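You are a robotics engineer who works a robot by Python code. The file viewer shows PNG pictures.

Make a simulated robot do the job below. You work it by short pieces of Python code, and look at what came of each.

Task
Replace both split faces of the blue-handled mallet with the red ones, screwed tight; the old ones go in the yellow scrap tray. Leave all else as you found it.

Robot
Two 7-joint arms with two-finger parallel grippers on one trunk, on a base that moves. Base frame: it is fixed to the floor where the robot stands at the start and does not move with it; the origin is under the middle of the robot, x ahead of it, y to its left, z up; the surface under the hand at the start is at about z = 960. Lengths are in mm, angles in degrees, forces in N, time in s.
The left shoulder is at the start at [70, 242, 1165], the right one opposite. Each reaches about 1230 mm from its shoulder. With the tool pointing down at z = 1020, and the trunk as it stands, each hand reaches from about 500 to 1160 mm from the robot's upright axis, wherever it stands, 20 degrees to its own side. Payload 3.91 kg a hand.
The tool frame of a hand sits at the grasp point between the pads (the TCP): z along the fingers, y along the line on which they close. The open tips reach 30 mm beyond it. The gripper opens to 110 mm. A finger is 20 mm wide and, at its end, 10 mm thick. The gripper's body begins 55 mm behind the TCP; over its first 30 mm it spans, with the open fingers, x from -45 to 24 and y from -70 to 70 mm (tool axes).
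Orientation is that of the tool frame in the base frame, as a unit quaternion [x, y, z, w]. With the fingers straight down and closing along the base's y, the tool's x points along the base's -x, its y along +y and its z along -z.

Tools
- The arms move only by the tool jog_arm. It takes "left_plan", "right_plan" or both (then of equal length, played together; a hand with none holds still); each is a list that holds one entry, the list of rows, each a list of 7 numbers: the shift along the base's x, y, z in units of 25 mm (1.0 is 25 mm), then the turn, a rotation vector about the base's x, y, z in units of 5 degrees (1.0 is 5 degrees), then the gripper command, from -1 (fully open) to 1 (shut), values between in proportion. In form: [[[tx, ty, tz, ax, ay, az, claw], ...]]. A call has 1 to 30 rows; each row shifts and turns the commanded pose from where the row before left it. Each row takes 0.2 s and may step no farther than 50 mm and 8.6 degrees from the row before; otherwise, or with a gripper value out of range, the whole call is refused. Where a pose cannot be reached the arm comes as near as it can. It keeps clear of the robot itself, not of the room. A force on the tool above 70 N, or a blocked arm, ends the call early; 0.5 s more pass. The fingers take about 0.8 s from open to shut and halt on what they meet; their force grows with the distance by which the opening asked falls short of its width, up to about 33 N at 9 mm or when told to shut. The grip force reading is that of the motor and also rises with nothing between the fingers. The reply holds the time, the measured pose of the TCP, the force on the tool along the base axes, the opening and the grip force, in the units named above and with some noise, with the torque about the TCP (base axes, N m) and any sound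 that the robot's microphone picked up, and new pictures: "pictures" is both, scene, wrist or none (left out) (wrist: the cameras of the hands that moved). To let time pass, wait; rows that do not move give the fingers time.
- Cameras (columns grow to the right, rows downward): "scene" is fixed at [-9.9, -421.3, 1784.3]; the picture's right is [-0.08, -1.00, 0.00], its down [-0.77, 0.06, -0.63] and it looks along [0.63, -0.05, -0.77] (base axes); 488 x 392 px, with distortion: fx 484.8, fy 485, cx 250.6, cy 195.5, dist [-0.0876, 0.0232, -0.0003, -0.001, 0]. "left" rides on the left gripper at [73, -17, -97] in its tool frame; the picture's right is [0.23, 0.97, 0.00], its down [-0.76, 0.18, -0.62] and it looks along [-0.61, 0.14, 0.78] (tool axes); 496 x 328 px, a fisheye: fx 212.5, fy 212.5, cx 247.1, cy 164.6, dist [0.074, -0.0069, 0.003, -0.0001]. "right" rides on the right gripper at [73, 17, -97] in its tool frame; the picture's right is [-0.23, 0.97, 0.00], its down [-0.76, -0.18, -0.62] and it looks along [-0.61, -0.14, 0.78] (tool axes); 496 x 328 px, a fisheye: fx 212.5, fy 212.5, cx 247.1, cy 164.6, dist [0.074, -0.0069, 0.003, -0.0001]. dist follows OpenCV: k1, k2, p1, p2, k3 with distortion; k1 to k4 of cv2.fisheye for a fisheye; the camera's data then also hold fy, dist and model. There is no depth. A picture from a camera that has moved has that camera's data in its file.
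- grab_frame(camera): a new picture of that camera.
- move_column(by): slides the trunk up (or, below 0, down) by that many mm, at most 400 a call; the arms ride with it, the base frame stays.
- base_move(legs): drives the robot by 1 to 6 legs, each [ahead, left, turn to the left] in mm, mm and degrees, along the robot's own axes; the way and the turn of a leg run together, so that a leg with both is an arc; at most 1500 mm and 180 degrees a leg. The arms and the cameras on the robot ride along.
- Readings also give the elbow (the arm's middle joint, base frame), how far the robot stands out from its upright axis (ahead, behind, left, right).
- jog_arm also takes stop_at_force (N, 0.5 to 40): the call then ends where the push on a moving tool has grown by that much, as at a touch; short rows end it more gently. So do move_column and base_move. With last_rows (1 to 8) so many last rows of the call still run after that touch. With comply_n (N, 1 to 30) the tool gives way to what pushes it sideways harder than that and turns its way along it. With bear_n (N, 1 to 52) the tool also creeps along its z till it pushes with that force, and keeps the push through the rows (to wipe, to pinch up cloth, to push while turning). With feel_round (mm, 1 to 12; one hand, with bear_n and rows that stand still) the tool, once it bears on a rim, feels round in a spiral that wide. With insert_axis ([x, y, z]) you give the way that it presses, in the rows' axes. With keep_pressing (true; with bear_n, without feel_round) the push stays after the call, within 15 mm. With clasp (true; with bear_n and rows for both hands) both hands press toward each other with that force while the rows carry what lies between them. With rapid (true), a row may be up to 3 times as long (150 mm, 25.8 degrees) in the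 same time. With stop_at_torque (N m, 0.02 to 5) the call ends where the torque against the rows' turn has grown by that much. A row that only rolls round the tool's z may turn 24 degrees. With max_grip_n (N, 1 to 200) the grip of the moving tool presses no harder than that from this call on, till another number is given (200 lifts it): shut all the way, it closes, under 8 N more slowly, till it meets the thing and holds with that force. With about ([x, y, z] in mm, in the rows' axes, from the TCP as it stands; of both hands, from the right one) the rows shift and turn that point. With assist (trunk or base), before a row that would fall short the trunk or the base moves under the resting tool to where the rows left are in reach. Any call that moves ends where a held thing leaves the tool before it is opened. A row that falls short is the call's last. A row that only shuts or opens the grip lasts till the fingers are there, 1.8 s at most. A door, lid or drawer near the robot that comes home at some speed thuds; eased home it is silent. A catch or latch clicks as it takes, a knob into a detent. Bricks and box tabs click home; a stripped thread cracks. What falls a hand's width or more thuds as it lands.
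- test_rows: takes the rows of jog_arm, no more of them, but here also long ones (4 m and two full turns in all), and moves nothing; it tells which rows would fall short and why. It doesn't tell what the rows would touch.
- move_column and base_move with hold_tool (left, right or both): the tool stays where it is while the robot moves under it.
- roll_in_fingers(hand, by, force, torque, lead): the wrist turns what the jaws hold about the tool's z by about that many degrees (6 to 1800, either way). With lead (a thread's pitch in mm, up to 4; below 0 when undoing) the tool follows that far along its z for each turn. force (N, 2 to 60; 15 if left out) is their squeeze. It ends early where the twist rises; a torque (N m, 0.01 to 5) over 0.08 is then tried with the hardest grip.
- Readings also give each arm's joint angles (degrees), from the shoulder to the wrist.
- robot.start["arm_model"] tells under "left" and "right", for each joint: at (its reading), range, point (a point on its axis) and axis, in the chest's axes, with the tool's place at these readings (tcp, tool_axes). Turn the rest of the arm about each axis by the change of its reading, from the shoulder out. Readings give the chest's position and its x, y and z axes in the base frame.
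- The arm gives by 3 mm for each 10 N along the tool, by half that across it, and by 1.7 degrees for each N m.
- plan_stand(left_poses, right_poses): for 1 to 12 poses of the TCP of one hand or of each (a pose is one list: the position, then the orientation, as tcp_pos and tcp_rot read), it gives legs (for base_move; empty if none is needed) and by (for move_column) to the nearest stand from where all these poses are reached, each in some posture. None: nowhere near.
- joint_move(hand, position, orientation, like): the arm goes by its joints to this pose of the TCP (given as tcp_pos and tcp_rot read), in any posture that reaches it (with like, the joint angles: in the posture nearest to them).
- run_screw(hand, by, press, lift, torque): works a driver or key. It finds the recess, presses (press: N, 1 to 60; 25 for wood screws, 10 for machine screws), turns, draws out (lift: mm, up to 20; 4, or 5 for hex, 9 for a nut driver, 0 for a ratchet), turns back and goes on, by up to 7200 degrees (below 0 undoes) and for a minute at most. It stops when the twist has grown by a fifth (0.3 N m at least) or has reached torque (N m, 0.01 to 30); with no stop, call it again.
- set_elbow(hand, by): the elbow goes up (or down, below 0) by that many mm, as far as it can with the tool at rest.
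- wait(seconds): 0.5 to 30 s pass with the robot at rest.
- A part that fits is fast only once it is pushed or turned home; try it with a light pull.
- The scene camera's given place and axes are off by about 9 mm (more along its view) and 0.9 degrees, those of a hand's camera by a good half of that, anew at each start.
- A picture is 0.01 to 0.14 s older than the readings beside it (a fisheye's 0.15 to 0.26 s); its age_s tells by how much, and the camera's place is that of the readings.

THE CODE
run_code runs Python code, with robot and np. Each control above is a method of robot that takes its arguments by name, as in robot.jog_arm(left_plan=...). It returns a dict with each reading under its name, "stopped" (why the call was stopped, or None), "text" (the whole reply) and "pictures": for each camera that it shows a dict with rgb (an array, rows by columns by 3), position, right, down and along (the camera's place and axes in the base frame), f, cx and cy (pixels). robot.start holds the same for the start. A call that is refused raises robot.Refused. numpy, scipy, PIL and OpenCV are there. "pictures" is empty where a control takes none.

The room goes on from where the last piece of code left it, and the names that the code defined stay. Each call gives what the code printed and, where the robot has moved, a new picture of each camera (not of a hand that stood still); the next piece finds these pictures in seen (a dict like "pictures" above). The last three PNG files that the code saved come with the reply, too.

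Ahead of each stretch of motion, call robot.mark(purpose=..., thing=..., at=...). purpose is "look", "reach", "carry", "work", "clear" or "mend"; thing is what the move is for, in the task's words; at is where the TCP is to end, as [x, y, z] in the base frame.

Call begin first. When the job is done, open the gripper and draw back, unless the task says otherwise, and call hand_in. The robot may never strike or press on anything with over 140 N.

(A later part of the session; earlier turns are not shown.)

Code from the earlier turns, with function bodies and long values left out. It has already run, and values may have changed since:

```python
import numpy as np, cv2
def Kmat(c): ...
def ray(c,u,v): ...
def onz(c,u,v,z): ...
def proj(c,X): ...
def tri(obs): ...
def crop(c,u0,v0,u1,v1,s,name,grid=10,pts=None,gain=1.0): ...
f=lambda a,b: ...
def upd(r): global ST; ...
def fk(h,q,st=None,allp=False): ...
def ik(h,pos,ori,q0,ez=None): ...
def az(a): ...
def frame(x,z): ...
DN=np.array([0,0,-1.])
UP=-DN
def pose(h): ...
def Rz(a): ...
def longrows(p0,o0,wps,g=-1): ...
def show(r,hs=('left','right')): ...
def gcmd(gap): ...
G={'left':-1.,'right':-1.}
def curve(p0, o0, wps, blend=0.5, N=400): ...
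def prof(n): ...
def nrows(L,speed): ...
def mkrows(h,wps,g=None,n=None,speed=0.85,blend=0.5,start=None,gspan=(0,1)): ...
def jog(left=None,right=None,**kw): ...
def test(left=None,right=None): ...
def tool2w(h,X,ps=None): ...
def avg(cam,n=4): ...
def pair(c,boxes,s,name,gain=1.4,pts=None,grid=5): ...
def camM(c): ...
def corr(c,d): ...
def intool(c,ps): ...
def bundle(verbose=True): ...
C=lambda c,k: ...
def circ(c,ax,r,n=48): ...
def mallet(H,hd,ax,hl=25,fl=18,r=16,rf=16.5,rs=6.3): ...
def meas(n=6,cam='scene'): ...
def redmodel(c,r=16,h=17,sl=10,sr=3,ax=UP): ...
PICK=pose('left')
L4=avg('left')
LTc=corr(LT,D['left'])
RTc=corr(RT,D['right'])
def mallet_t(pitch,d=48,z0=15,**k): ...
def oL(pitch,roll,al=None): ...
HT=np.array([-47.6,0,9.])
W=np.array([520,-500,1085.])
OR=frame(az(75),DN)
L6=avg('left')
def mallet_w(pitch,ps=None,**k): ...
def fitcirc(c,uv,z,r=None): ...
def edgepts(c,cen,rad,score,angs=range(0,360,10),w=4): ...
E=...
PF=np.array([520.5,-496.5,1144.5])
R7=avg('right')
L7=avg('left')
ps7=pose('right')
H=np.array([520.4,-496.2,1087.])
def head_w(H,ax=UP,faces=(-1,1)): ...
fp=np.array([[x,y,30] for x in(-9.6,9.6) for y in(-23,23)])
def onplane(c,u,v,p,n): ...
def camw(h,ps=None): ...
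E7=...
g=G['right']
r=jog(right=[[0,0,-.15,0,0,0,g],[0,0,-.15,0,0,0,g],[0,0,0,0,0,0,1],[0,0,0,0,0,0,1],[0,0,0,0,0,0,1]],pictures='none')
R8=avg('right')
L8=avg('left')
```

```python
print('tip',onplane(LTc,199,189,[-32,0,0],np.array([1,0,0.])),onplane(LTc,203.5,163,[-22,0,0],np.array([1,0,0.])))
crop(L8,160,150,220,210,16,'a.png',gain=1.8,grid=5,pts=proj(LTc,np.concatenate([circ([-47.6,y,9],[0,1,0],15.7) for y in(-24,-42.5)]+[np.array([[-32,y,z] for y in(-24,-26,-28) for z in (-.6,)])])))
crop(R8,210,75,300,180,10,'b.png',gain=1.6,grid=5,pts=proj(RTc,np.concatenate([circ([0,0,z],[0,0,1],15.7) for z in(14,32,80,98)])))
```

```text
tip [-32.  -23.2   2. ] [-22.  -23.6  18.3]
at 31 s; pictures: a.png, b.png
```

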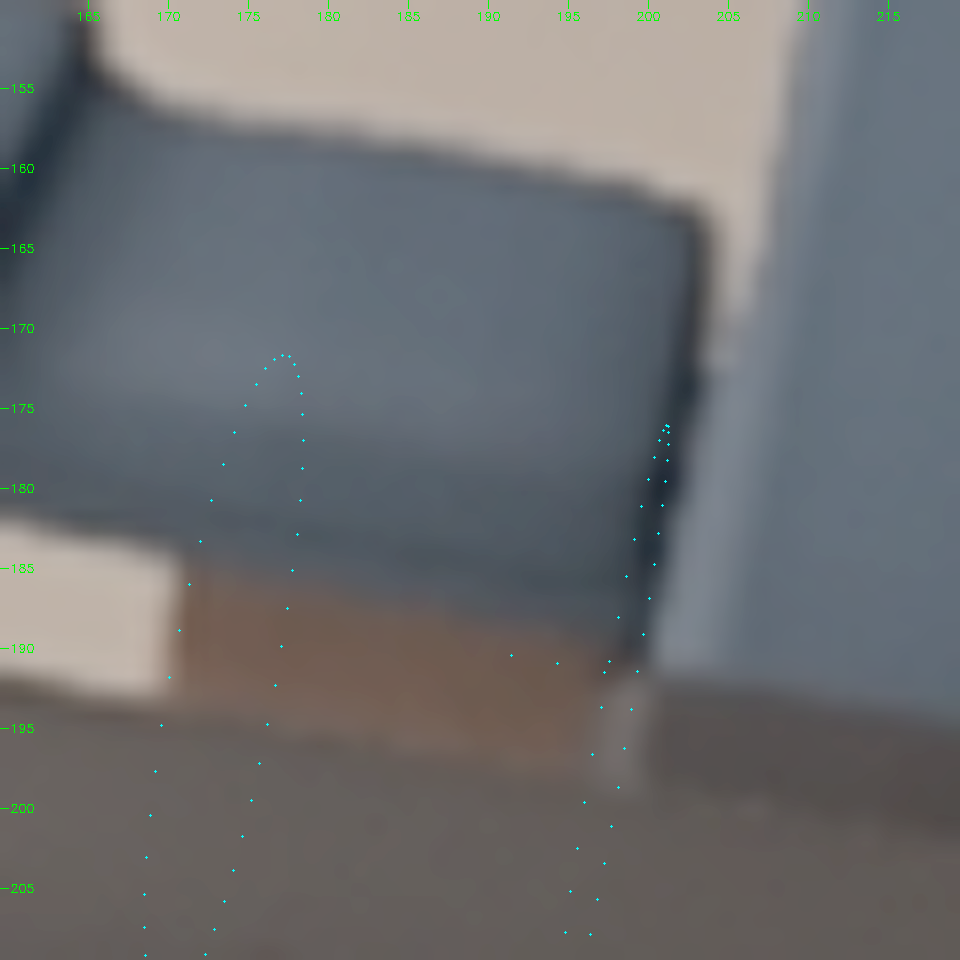

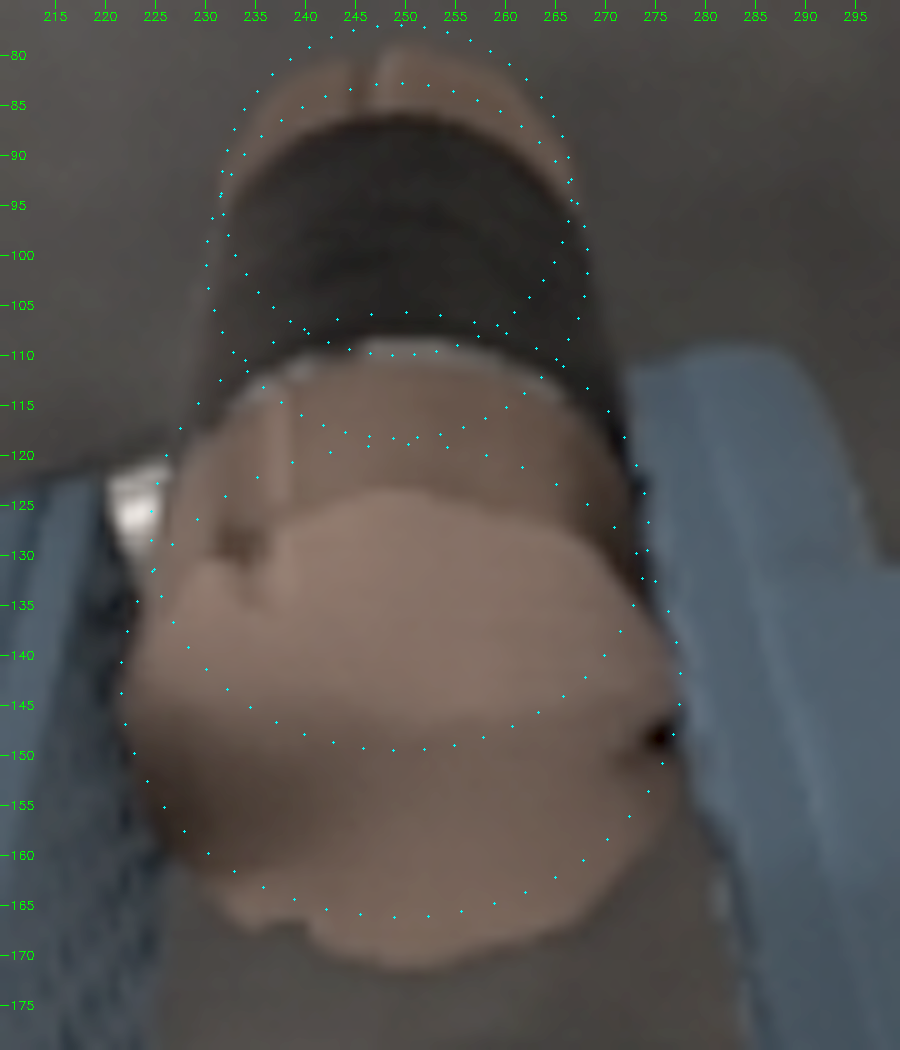

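```python
go=gcmd(37)
robot.mark(purpose='mend',thing='first split face',at=[520,-495.7,1141])
r=jog(right=[[0,0,0,0,0,0,go],[0.01,-.015,.14,0,0,0,go],[0,0,0,0,0,0,1],[0,0,0,0,0,0,1],[0,0,0,0,0,0,1]],pictures='none')
R8=avg('right');L8=avg('left')
print('tip',)
crop(L8,160,150,220,210,12,'a.png',gain=1.8,grid=5,pts=proj(LTc,np.concatenate([circ([-47.6,y,9],[0,1,0],15.7) for y in(-24,-42.5)]+[np.array([[-32,y,z] for y in(-24,-26,-28) for z in (-.6,)])])))
crop(R8,210,75,300,180,8,'b.png',gain=1.6,grid=5,pts=proj(RTc,np.concatenate([circ([0,0,z],[0,0,1],15.7) for z in(14,32,80,98)])))
```

```text
t 33.1 stopped None
left [ 478.7 -476.  1087.6] x [-0.957, 0.29, 0.001] z [-0.29, -0.957, 0.003] F [-0.4, 0.0, -2.3] M [0.01, -0.41, -0.04] gap 10.2 gf 33.5 q [65.7, 26.7, -79.7, 116.1, -136.2, 8.9, -64.6] el [671.3, 188.5, 1034.2]
right [ 520.1 -495.8 1139.9] x [0.261, 0.965, 0.001] z [-0.001, 0.002, -1.0] F [-0.8, -0.5, 0.5] M [-0.05, -0.05, 0.03] gap 29.6 gf 33.1 q [98.1, 53.7, -87.5, 117.0, -82.1, 95.7, -36.1] el [101.5, -771.8, 1282.9]
  | left_mean force: [0.2, -0.22, -2.08]
  | right_mean force: [-0.11, 0.16, 0.1]
  | right joints allow a turn about the tool's z of: [210.0, -130.0]
tip
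at 33 s; pictures: scene, right, a.png, b.png
```

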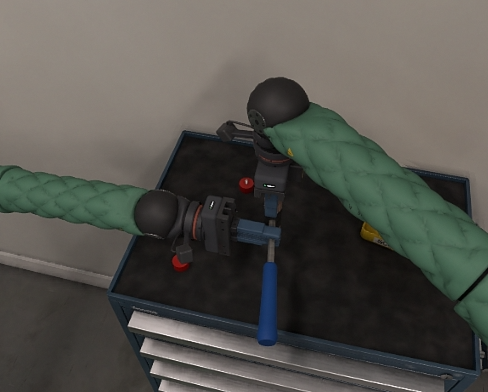

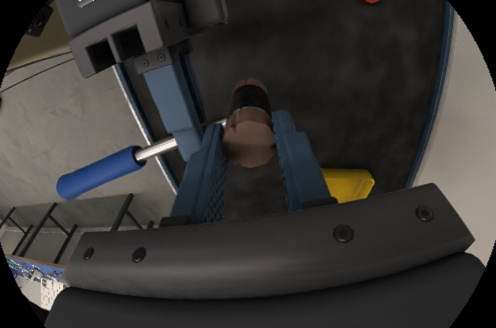

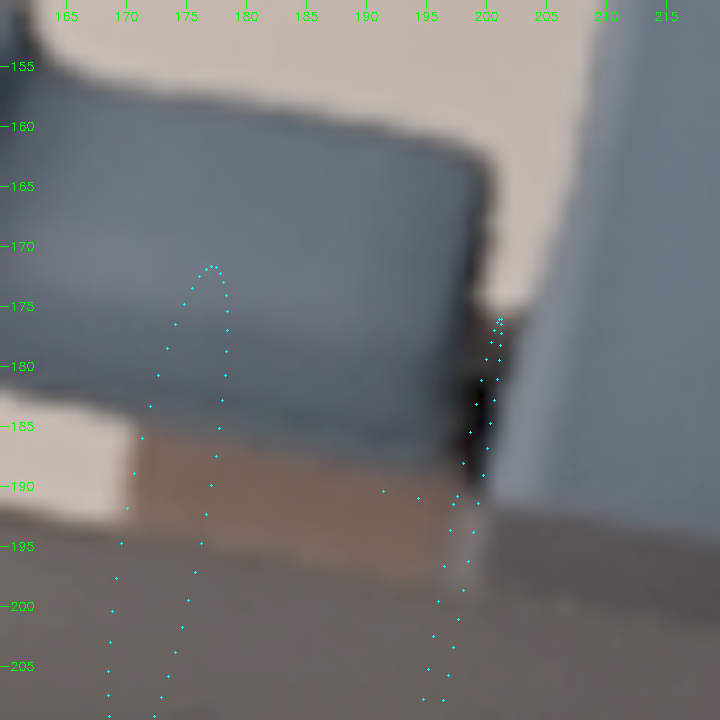

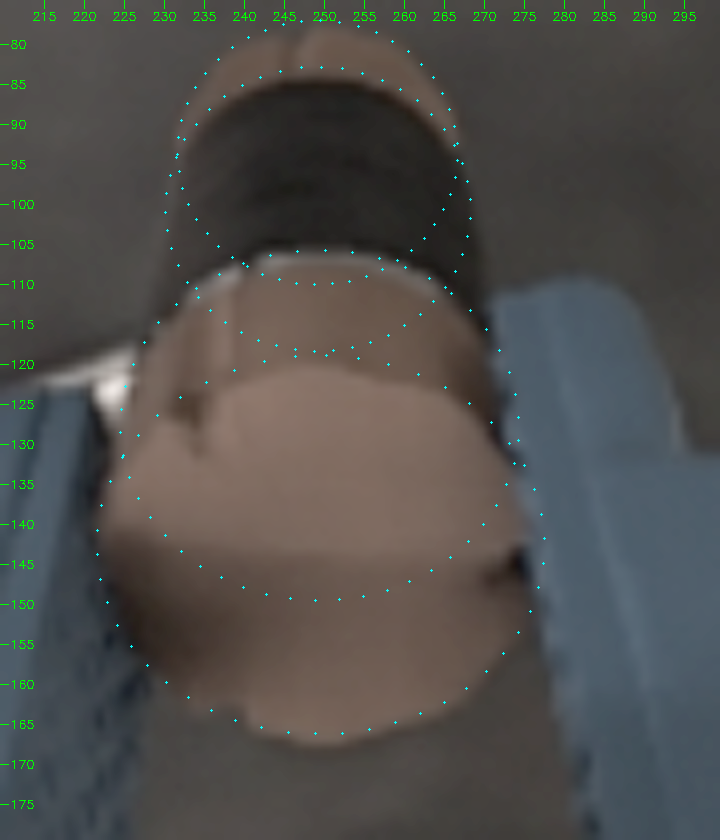

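```python
robot.mark(purpose='work',thing='first split face',at=[520,-495.8,1140])
r=jog(right=[[0,0,0,0,0,.8,1]]*10,stop_at_torque=0.3,pictures='wrist')
```

```text
t 34.2 stopped stopped in row 3 (right hand): the torque grew by the amount asked; the commanded pose is now the measured one
left [ 478.8 -475.4 1086.3] x [-0.957, 0.291, -0.0] z [-0.291, -0.957, 0.001] F [-0.1, -0.6, -2.7] M [0.01, -0.32, -0.18] gap 10.2 gf 32.9 q [65.7, 26.8, -79.6, 116.2, -136.3, 9.0, -64.6] el [672.2, 189.4, 1030.1]
right [ 521.6 -495.3 1141.6] x [0.162, 0.987, 0.002] z [0.004, 0.001, -1.0] F [-1.0, 0.5, 0.6] M [-0.02, -0.06, 0.26] gap 29.6 gf 33.0 q [97.6, 53.7, -86.8, 117.1, -82.5, 95.8, -41.6] el [100.0, -770.4, 1277.0]
  | right joints allow a turn about the tool's z of: [210.0, -130.0]
  | stopped in row 3 (right hand): the torque grew by the amount asked; the commanded pose is now the measured one
at 34 s; pictures: scene, right
```

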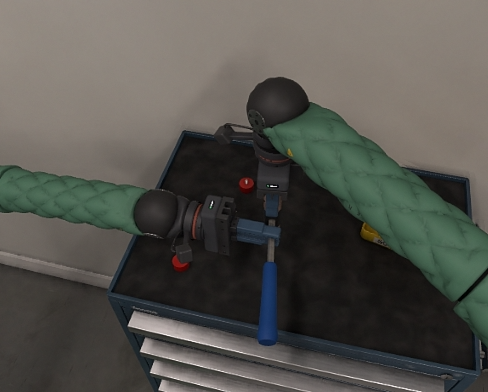

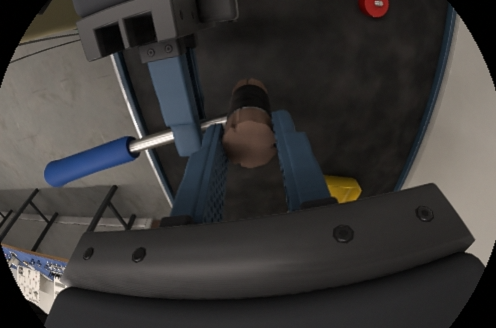

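```python
r=jog(right=[[0,0,0,0,0,.8,1]]*4,stop_at_torque=1.0,pictures='none')
R9=avg('right');L9=avg('left')
pair(R8,[(R8,30,60,320,220),(R9,30,60,320,220)],2,'a.png',grid=20)
pair(R8,[(L8,150,0,320,220),(L9,150,0,320,220)],4,'b.png',grid=20)
```

```text
t 35.6 stopped None
left [ 478.8 -475.9 1085.8] x [-0.96, 0.28, -0.0] z [-0.28, -0.96, 0.003] F [-1.2, -2.0, -6.0] M [0.07, -0.3, 0.02] gap 10.2 gf 33.4 q [64.6, 26.5, -78.5, 116.3, -137.1, 10.0, -64.7] el [668.3, 189.8, 1024.0]
right [ 521.7 -495.4 1141.3] x [-0.107, 0.994, 0.001] z [0.004, 0.002, -1.0] F [1.2, 1.8, 0.7] M [0.12, -0.03, -0.14] gap 29.6 gf 33.0 q [96.7, 53.7, -85.8, 117.1, -82.7, 96.2, -57.3] el [101.2, -769.3, 1276.9]
  | right joints allow a turn about the tool's z of: [230.0, -110.0]
at 36 s; pictures: scene, right, a.png, b.png
```

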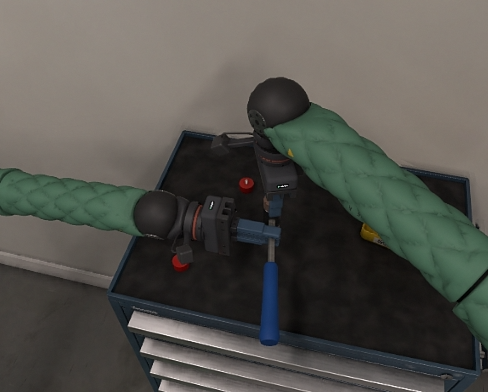

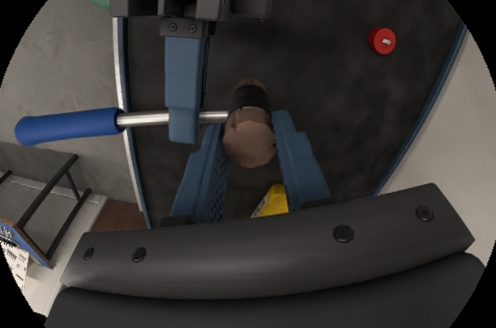

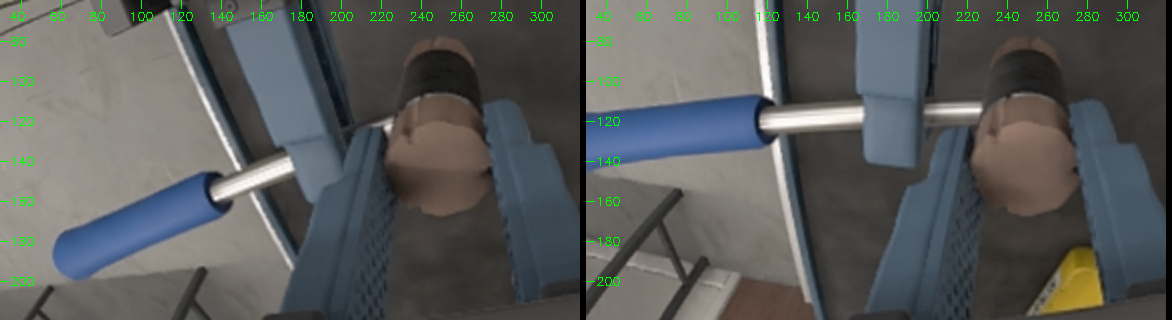

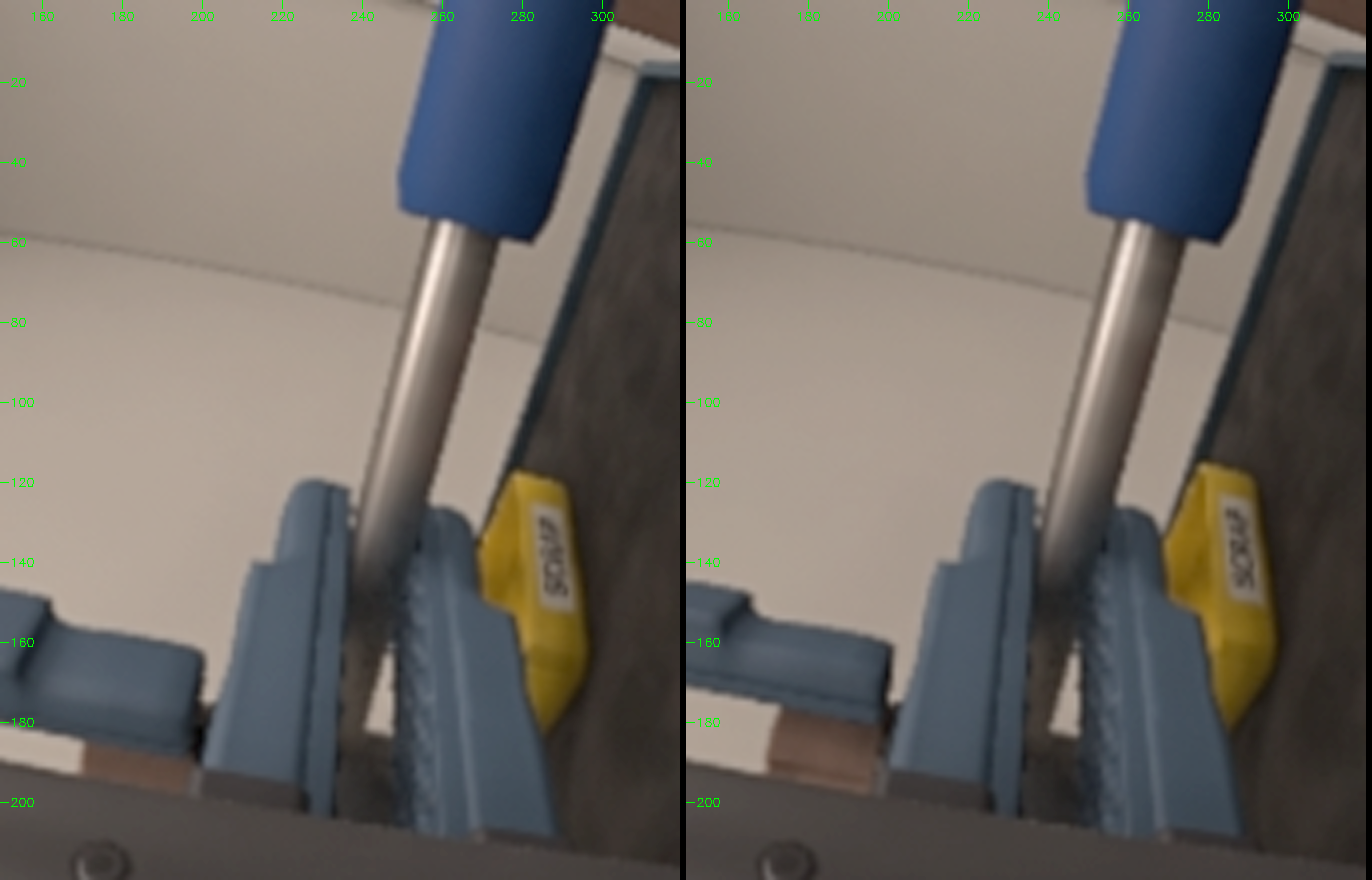

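```python
r=show(robot.roll_in_fingers(hand='right',by=-360,force=20,lead=-1.5))
R10=avg('right');L10=avg('left')
pair(R8,[(L9,160,150,220,210),(L10,160,150,220,210)],11,'a.png',grid=5,gain=1.8)
pair(R8,[(R9,200,70,300,180),(R10,200,70,300,180)],6,'b.png',grid=10)
```

```text
t 68.1 stopped None
left [ 480.1 -476.4 1086.6] x [-0.96, 0.28, -0.004] z [-0.28, -0.96, 0.005] F [0.3, -0.5, -4.6] M [0.02, -0.31, -0.01] gap 10.2 gf 33.3 q [64.4, 26.5, -78.7, 116.1, -137.1, 9.7, -64.8] el [664.5, 189.0, 1024.7]
right [ 521.4 -496.3 1143.4] x [-0.116, 0.993, -0.006] z [0.0, -0.006, -1.0] F [-0.9, -0.3, 0.7] M [-0.01, 0.03, 0.0] gap 45.6 gf 0.1 q [83.9, 51.9, -70.3, 117.0, -87.4, 105.0, -57.0] el [117.0, -766.6, 1208.2]
  | left_mean force: [0.07, -0.21, -5.0]
  | right_mean force: [0.36, 0.27, -0.19]
  | fingers rolled: -360.0
  | strokes: 4
at 68 s; pictures: scene, right, a.png, b.png
```

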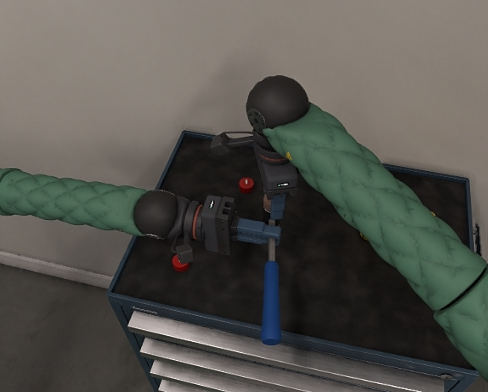

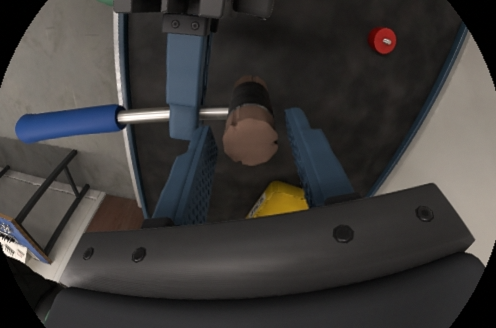

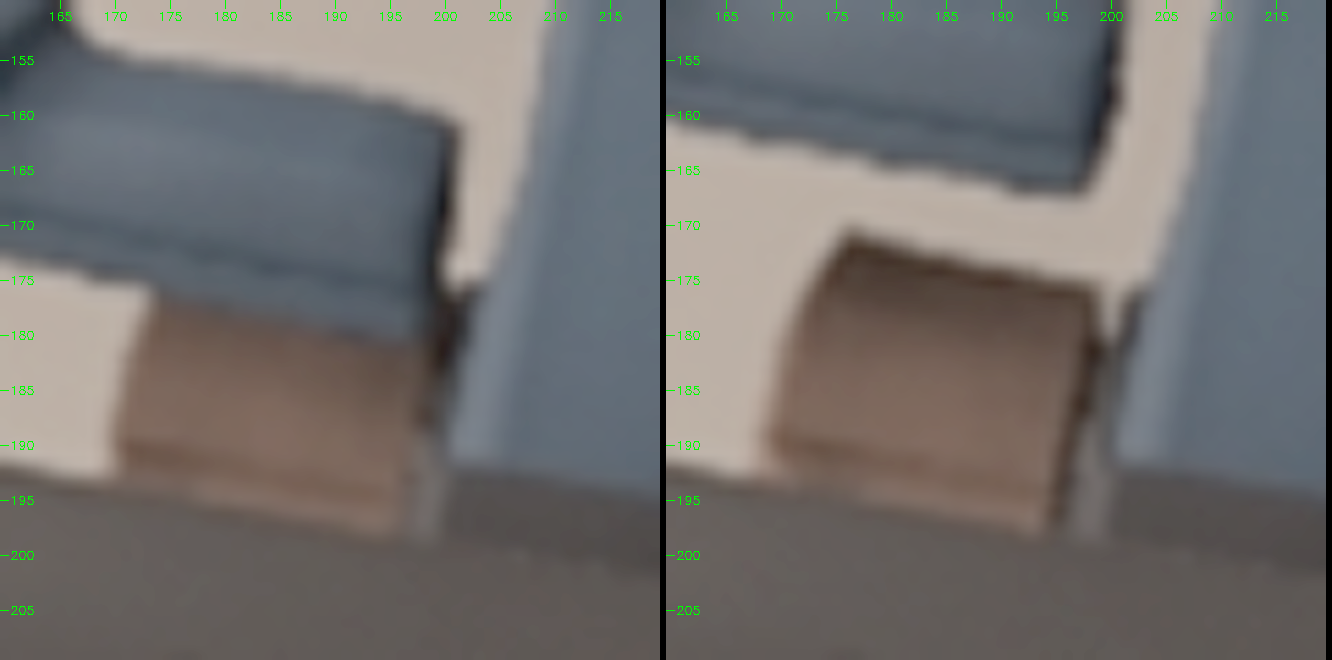

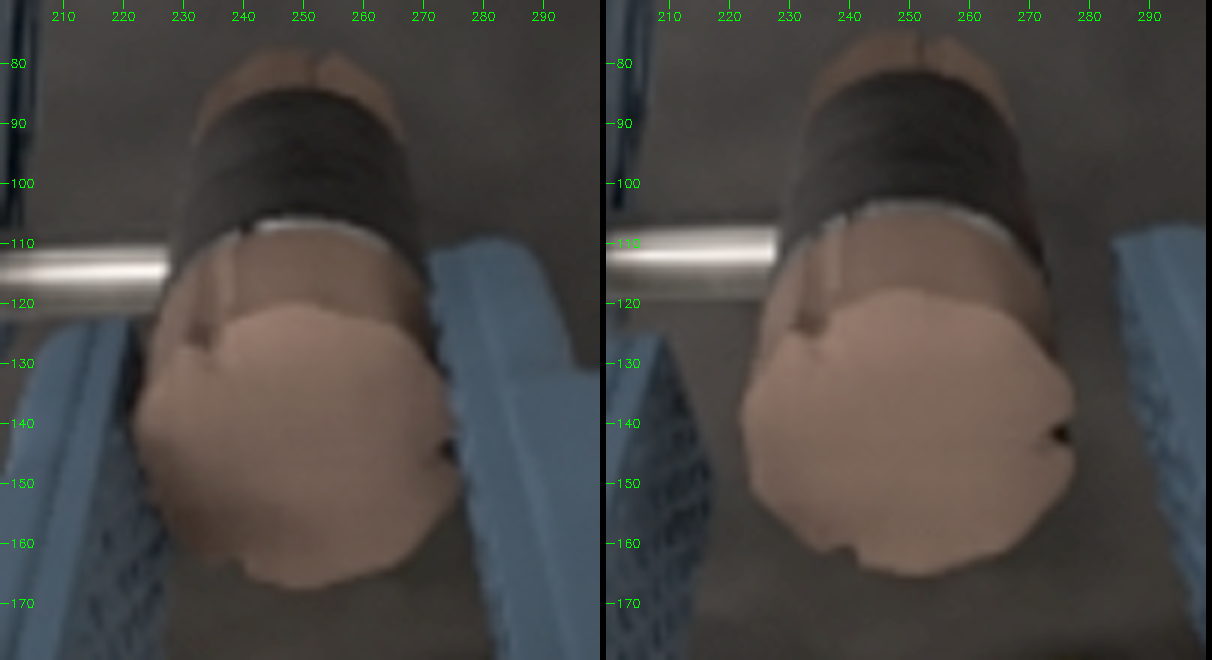

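```python
import time
from scipy.ndimage import map_coordinates,gaussian_filter
def faceend(c,rows=range(180,190)):
    a=c['rgb'].astype(float).mean(2);out=[]
    for v in rows:
        u=np.arange(150,180,.05);pr=map_coordinates(a,[np.full_like(u,v),u],order=3);out.append(u[np.argmin(np.gradient(pr))])
    return np.array(out)
e9,e10,e6=faceend(L9),faceend(L10),faceend(L6);print(e6.mean(),e9.mean(),e10.mean())
print(proj(LTc,[[-34,-42,1],[-34,-43,1]]))
# stud length and width of a red face, from settled pictures
Lw=camw('left',PICK)
crop(L4,26,175,66,215,20,'c.png',grid=5,gain=1.3)
crop(R10,362,20,402,60,20,'b.png',grid=5,gain=1.3)
```

```text
171.25000000000483 170.43500000000464 169.2300000000044
[[171.8 187.1]
 [170.4 186.9]]
at 68 s; pictures: c.png, b.png
```

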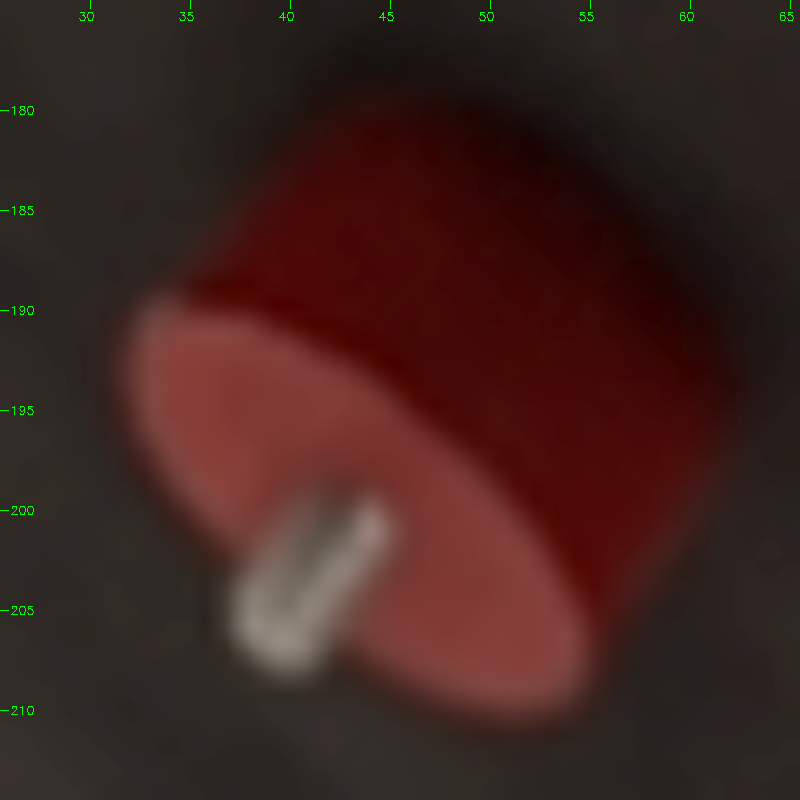

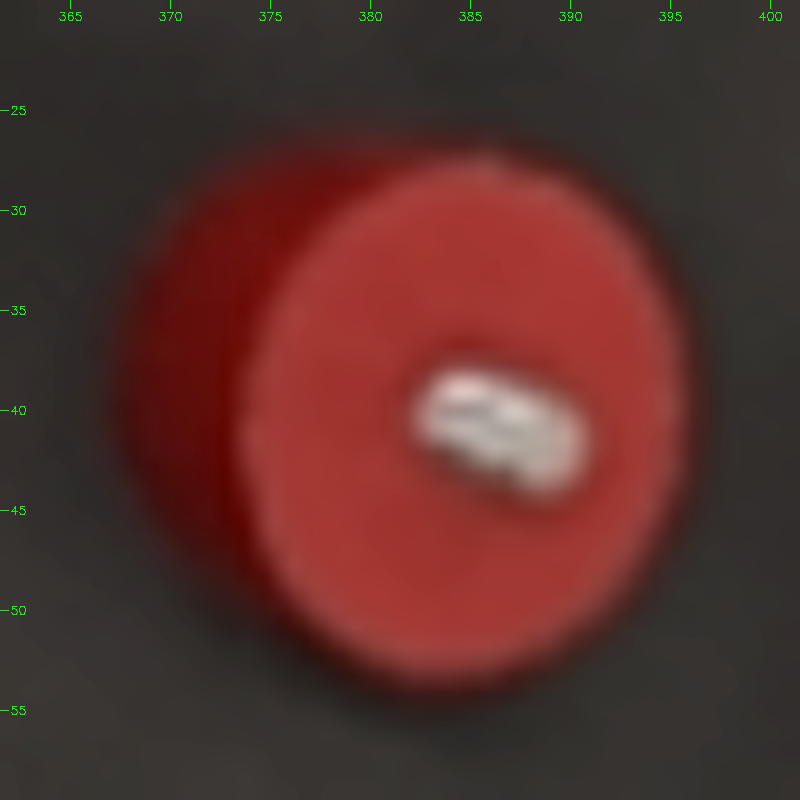

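```python
t0=time.time()
r=show(robot.roll_in_fingers(hand='right',by=-1800,force=15,lead=-1.0));print(time.time()-t0)
R11=avg('right');L11=avg('left')
print(faceend(L11).mean())
pair(R8,[(L11,140,140,220,210),(R11,200,70,300,180)],7,'a.png',grid=10,gain=1.6)
```

```text
t 141.9 stopped None
left [ 480.8 -475.2 1087.7] x [-0.96, 0.28, -0.004] z [-0.28, -0.96, 0.005] F [-0.4, 0.1, -4.8] M [0.04, -0.31, -0.03] gap 10.2 gf 33.7 q [64.6, 26.7, -78.8, 116.2, -137.0, 9.5, -64.8] el [665.3, 192.7, 1026.9]
right [ 523.  -495.4 1145. ] x [-0.993, -0.118, -0.008] z [0.008, 0.0, -1.0] F [-0.4, -0.4, -0.2] M [-0.01, -0.02, 0.01] gap 46.6 gf 0.1 q [81.0, 51.1, -66.4, 117.0, -88.3, 106.8, -147.1] el [121.7, -766.0, 1192.6]
  | left_mean force: [-0.05, -0.26, -4.78]
  | right_mean force: [0.23, 0.24, -0.05]
  | fingers rolled: -990.0
  | strokes: 7
93.08084201812744
161.5450000000026
at 142 s; pictures: scene, right, a.png
```

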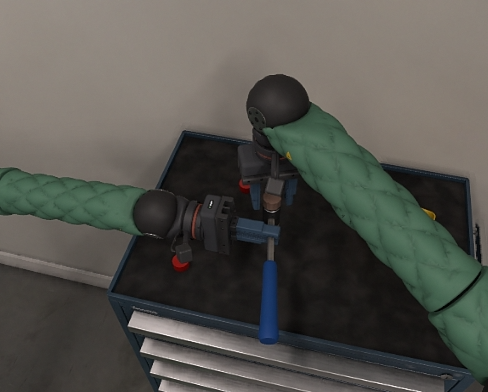

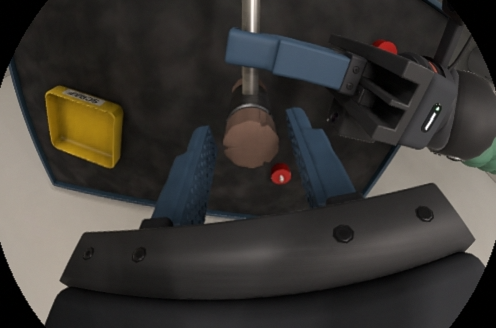

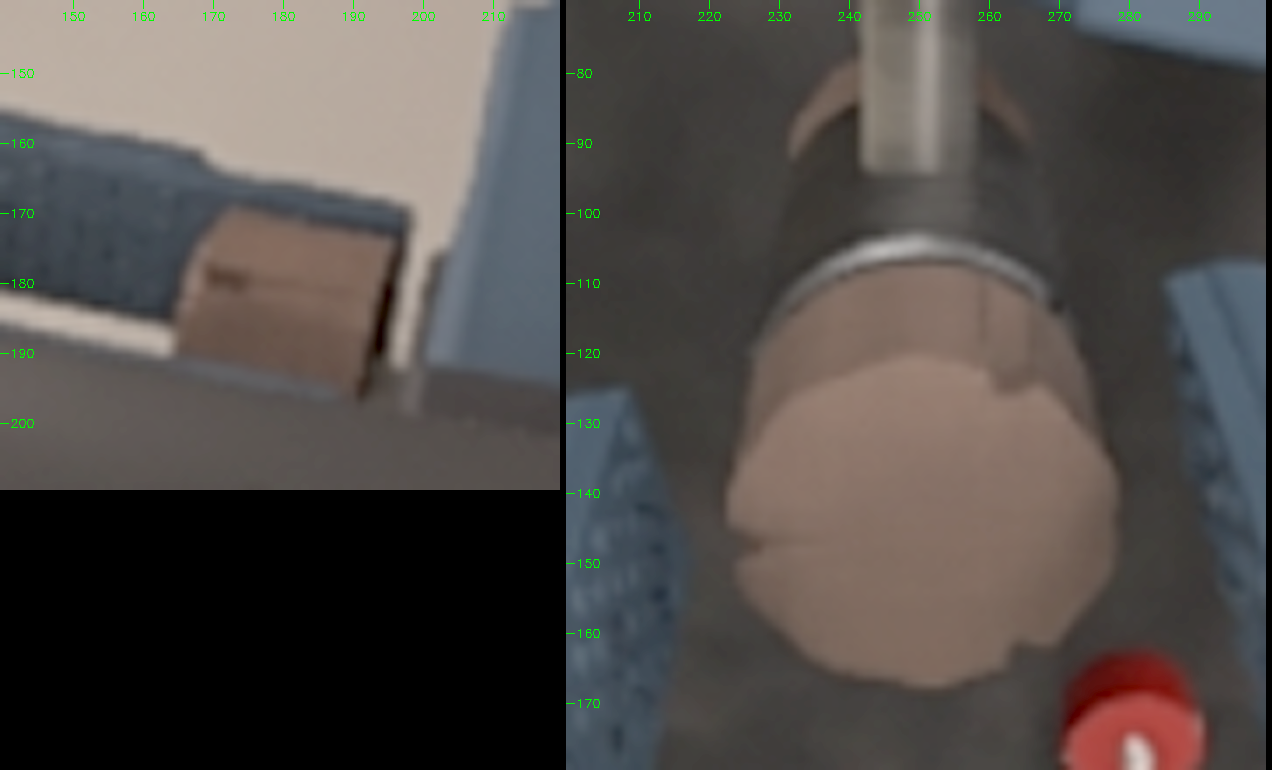

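```python
r=show(robot.roll_in_fingers(hand='right',by=-1800,force=15,lead=-1.0))
R12=avg('right');L12=avg('left')
pair(R8,[(L12,140,140,220,210),(R12,200,70,300,180)],7,'a.png',grid=10,gain=1.6)
```

```text
t 159.2 stopped it has come off its thread and is still held
left [ 480.8 -475.3 1087.7] x [-0.96, 0.28, -0.004] z [-0.28, -0.96, 0.005] F [0.7, -0.4, -5.1] M [0.04, -0.31, 0.0] gap 10.2 gf 32.8 q [64.5, 26.7, -78.8, 116.2, -137.0, 9.5, -64.9] el [664.3, 188.6, 1026.7]
right [ 522.8 -494.  1151.7] x [-0.993, -0.12, -0.002] z [0.002, 0.0, -1.0] F [0.3, 0.0, -1.2] M [0.0, 0.0, -0.02] gap 29.6 gf 12.0 q [84.7, 51.7, -70.4, 116.8, -86.6, 105.0, -146.9] el [120.5, -766.2, 1212.6]
  | fingers rolled: -180.0
  | strokes: 2
  | stopped: it has come off its thread and is still held
at 159 s; pictures: scene, right, a.png
```

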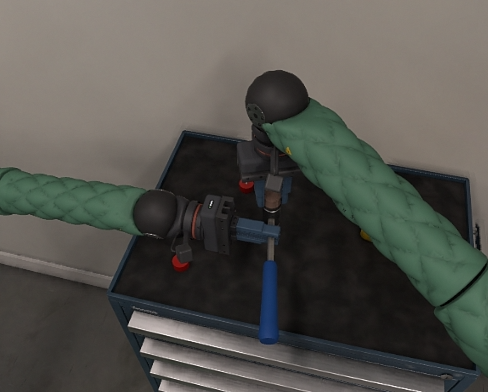

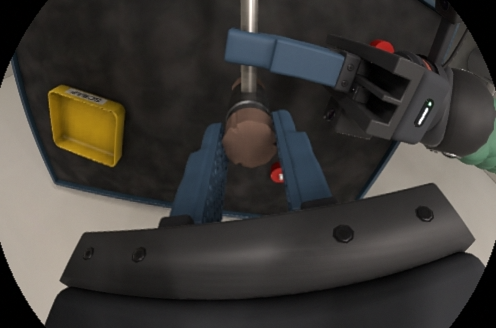

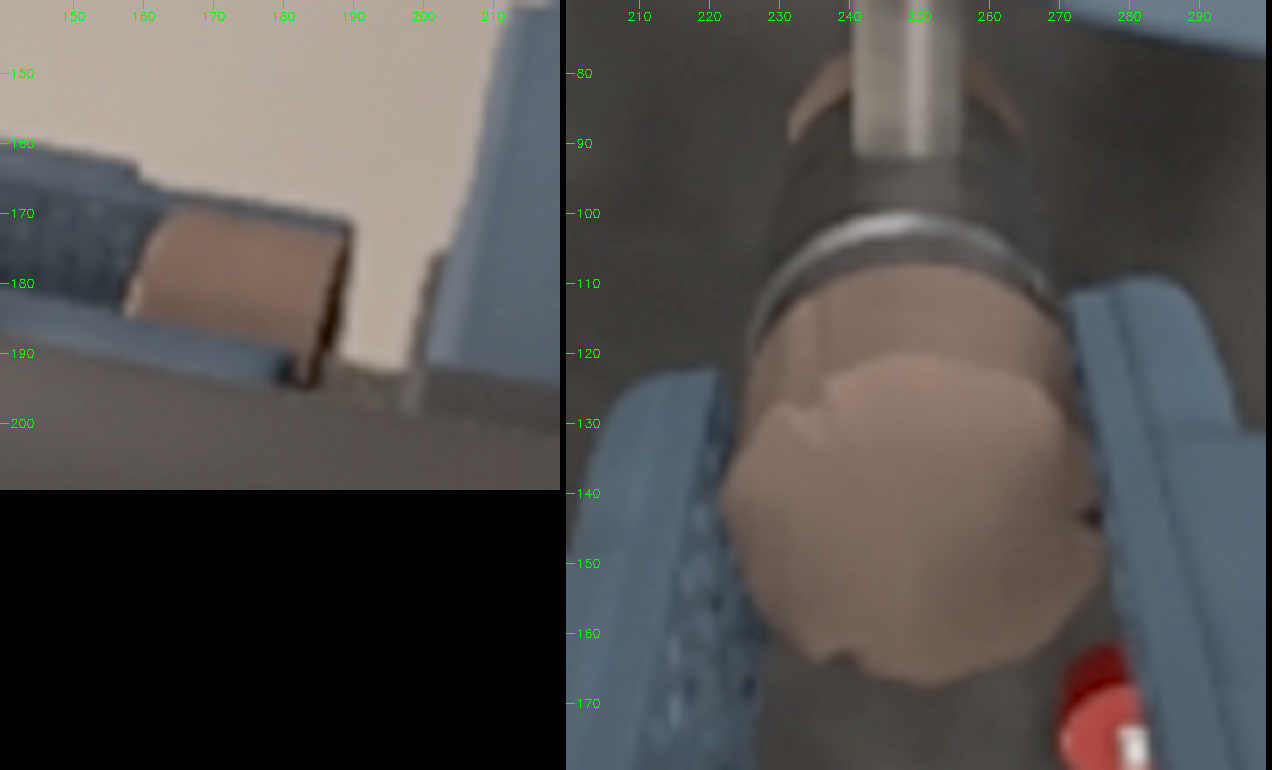

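```python
HOLE_A=pose('right')[0].copy();LA=pose('left')
TC=np.array([560,-764.5,1005.]);OT=frame(az(63),DN)
T1=TC-22*az(63);T2=TC+22*az(63)
robot.mark(purpose='carry',thing='first split face',at=T1.tolist())
p0,o0=pose('right');G['right']=gcmd(26)
w=[(p0+[0,0,28],o0),(p0+[10,-110,25],frame(az(140),DN)),(T1+[0,15,70],frame(az(70),DN)),(T1+[0,0,12],OT)]
rr=mkrows('right',w,speed=.9,blend=.45);rr.append([0]*6+[rr[-1][6]]);print(len(rr),np.round(np.array(rr)[:6,:3]*25,1));test(None,rr)
```

```text
22 [[  0.    0.   10.7]
 [  0.2  -2.2  15.8]
 [  1.1 -12.3   1.1]
 [  1.6 -17.2  -0.5]
 [  1.6 -17.2  -0.5]
 [  1.6 -17.2  -0.5]]
test: every row is in reach
at 159 s; pictures: scene
```

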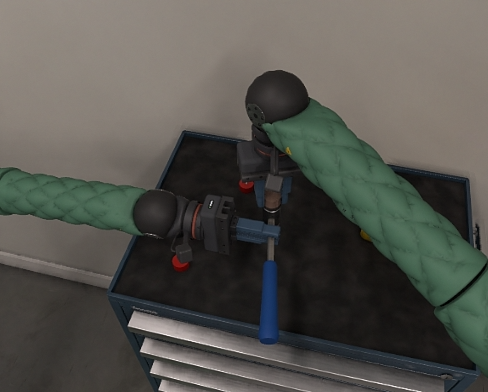

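```python
for row in rr: row[6]=1.
r=jog(right=rr,pictures='both')
R13=avg('right')
tray=np.array([[633,-734,987],[576,-845,987],[486,-793,987],[545,-686,987]])
crop(R13,100,20,400,240,4,'a.png',grid=20,gain=1.2,pts=proj(camw('right'),np.concatenate([np.linspace(tray[i],tray[(i+1)%4],20) for i in range(4)])))
```

```text
t 163.9 stopped None
left [ 480.8 -475.1 1087.7] x [-0.96, 0.28, -0.004] z [-0.28, -0.96, 0.005] F [-0.6, 0.4, -4.3] M [-0.01, -0.29, -0.01] gap 10.2 gf 32.3 q [64.1, 26.9, -78.8, 116.1, -136.8, 9.2, -65.5] el [666.1, 189.7, 1030.8]
right [ 548.5 -783.4 1016.1] x [0.449, 0.894, 0.001] z [-0.005, 0.004, -1.0] F [-0.2, 0.0, -0.8] M [0.01, -0.06, -0.01] gap 29.4 gf 32.2 q [79.5, 60.2, -78.0, 90.9, -95.4, 92.7, -58.2] el [40.5, -785.0, 1196.1]
  | right joints allow a turn about the tool's z of: [230.0, -110.0]
at 164 s; pictures: scene, right, a.png
```

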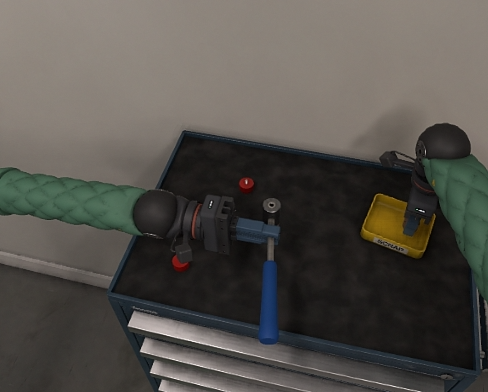

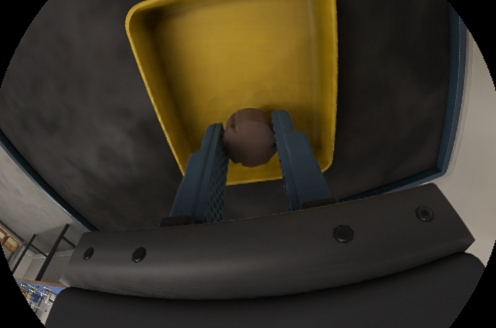

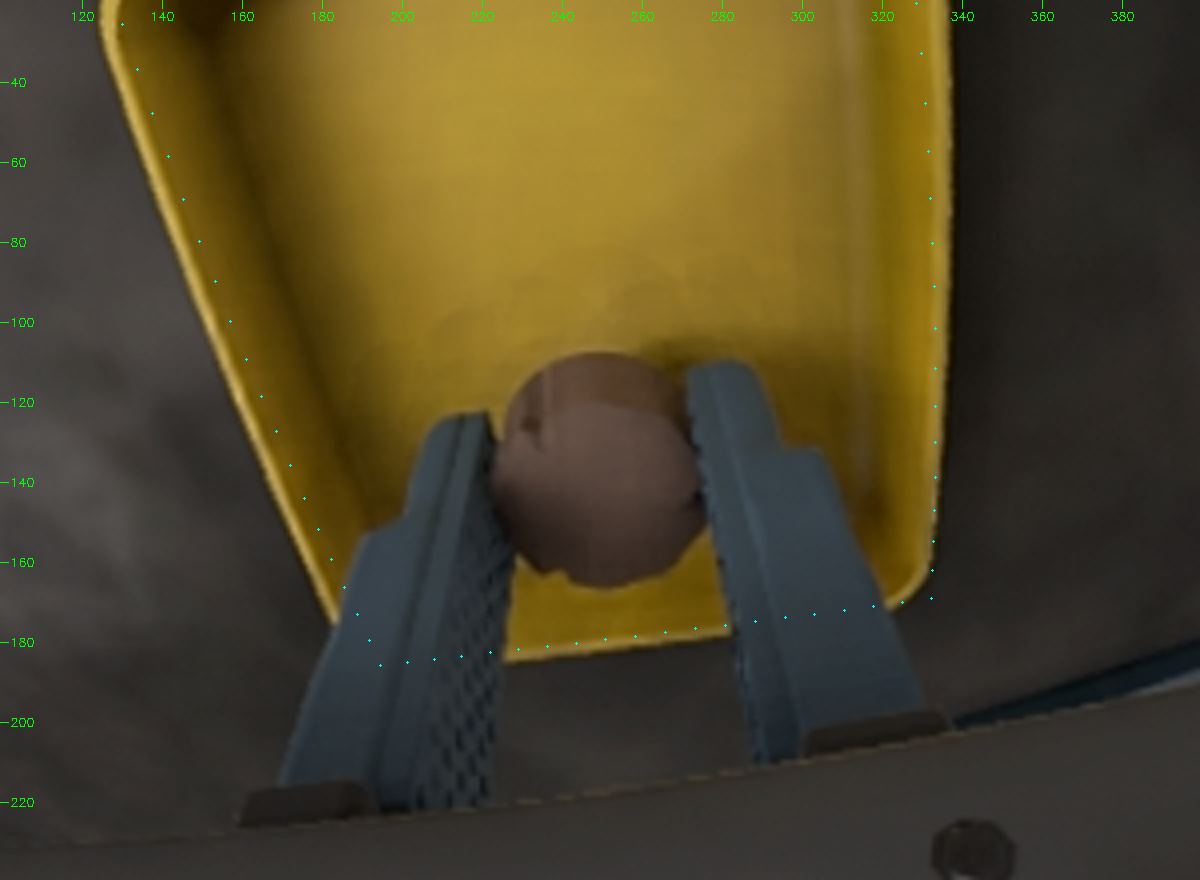

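```python
r=jog(right=[[0,0,-.16,0,0,0,1]]*5,stop_at_force=2.5,pictures='none')
def flipwps(r0,r1,W0,W1,ht0=HT,n=12):
    out=[]
    for s in np.linspace(0,1,n+1)[1:]:
        o=oL(90,r0+(r1-r0)*s);out.append((W0+(W1-W0)*s-o@ht0,o))
    return out
Wn=tool2w('left',HT)[0];print(Wn)
rl=mkrows('left',flipwps(90,-90,Wn,W),blend=0,speed=.88);print(len(rl));test(rl)
```

```text
t 165.4 stopped stopped in row 5 (right hand): the force on the tool changed by as much as was asked; the commanded pose now lies on the row's line, as far along as the tool got
left [ 480.8 -475.3 1087.7] x [-0.96, 0.28, -0.004] z [-0.28, -0.96, 0.005] F [-0.8, -0.3, -5.1] M [0.03, -0.33, -0.01] gap 10.2 gf 32.8 q [64.1, 26.8, -78.9, 116.1, -136.8, 9.2, -65.5] el [666.1, 189.7, 1030.8]
right [ 549.1 -783.6 1003.6] x [0.449, 0.894, 0.002] z [-0.002, 0.003, -1.0] F [-0.2, 0.0, 0.8] M [-0.01, -0.02, 0.0] gap 29.4 gf 32.0 q [78.7, 60.1, -78.1, 90.8, -95.8, 91.9, -58.3] el [40.4, -786.5, 1189.4]
  | right joints allow a turn about the tool's z of: [230.0, -110.0]
  | stopped in row 5 (right hand): the force on the tool changed by as much as was asked; the commanded pose now lies on the row's line, as far along as the tool got
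[ 524.  -497.3 1087.9]
27
test: every row is in reach
at 165 s; pictures: scene, right
```

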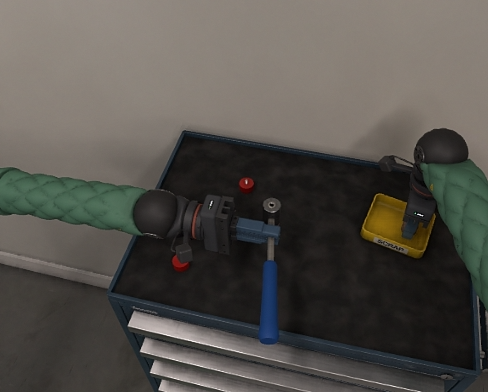

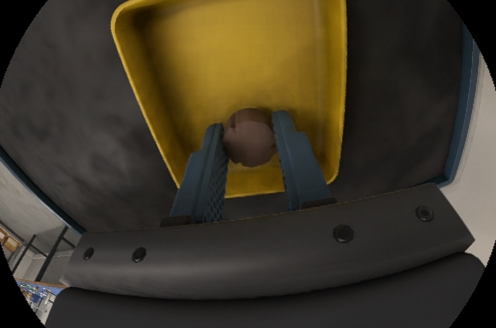

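```python
robot.mark(purpose='clear',thing='first split face',at=[538,-700,1180])
go=gcmd(50);G['right']=go
p0,o0=pose('right')
rr=[[0]*6+[go]]*3+mkrows('right',[(p0+[0,0,70],o0),([538,-700,1180],frame(az(60),DN))],n=24)
r=jog(rl,rr,pictures='scene')
OR=frame(az(60),DN)
Wb=tool2w('left',HT)[0];print(Wb)
```

```text
t 171.5 stopped None
left [ 568.4 -505.3 1083.9] x [0.957, -0.29, 0.004] z [-0.29, -0.957, -0.002] F [0.6, -0.3, -5.1] M [0.19, 0.28, 0.03] gap 10.2 gf 33.1 q [52.9, 21.4, -61.2, 104.9, -86.9, 22.8, 56.7] el [619.4, 166.3, 948.0]
right [ 539.  -701.3 1180.6] x [0.5, 0.866, -0.001] z [0.001, -0.002, -1.0] F [0.3, -0.6, -0.2] M [-0.01, 0.03, 0.0] gap 50.3 gf 0.1 q [88.4, 58.9, -73.2, 99.1, -88.9, 105.1, -44.8] el [52.0, -779.4, 1242.0]
  | left joints allow a turn about the tool's z of: [220.0, -250.0]
  | right joints allow a turn about the tool's z of: [210.0, -120.0]
[ 520.2 -500.1 1083.7]
at 172 s; pictures: scene, right, left
```

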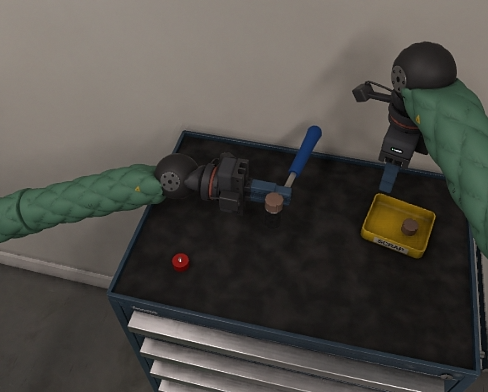

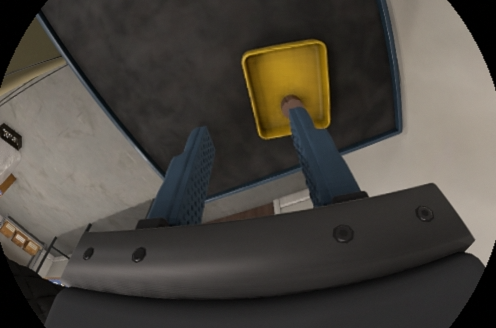

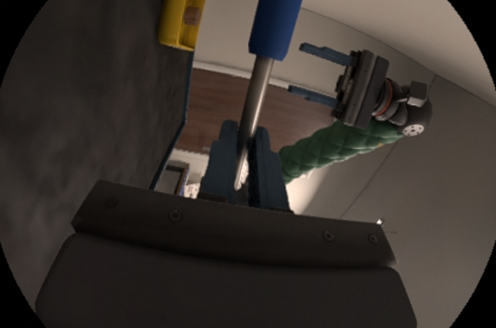

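```python
def still(h,n=2): return [[0]*6+[G[h]]]*n
robot.mark(purpose='reach',thing='second split face',at=[520,-499,1138])
rr=mkrows('right',[([521,-505,1185],OR),([519.5,-498.5,1166],OR)],speed=.8,blend=.5);rr+=[[0]*6+[rr[-1][6]]]*2
r=jog(right=rr)
R14=avg('right')
def head_t(c,ax=np.array([0,0,1.]),face=True,r=15.5):
    c=np.array(c,float)   # c: centre of the steel's upper end, in the right tool frame
    pts=[circ(c,ax,16.3),circ(c+48*ax,ax,16.3)]
    if face: pts.append(circ(c-18*ax,ax,r))
    return np.concatenate(pts)
p,o=pose('right');c=o.T@(tool2w('left',HT)[0]+[0,0,24]-p);print(c)
crop(R14,205,55,300,160,10,'a.png',gain=1.5,grid=5,pts=proj(RTc,head_t(c)))
```

```text
t 173.8 stopped None
left [ 569.5 -503.7 1084.8] x [0.957, -0.29, 0.004] z [-0.29, -0.957, -0.002] F [0.2, 0.0, -4.6] M [0.2, 0.25, 0.01] gap 10.2 gf 32.7 q [53.4, 21.4, -61.4, 105.1, -87.2, 22.7, 57.7] el [618.9, 163.6, 947.2]
right [ 518.5 -497.9 1167. ] x [0.5, 0.866, -0.001] z [0.001, -0.002, -1.0] F [-0.3, -0.4, 0.8] M [0.01, 0.0, 0.0] gap 50.3 gf 0.1 q [90.8, 53.0, -76.4, 116.7, -83.6, 102.4, -20.6] el [111.1, -771.5, 1253.7]
  | left_mean force: [-0.09, 0.07, -4.99]
  | right_mean force: [0.16, 0.22, 0.14]
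  | right joints allow a turn about the tool's z of: [190.0, -150.0]
[ 0.9  2.7 58.4]
at 174 s; pictures: scene, right, a.png
```

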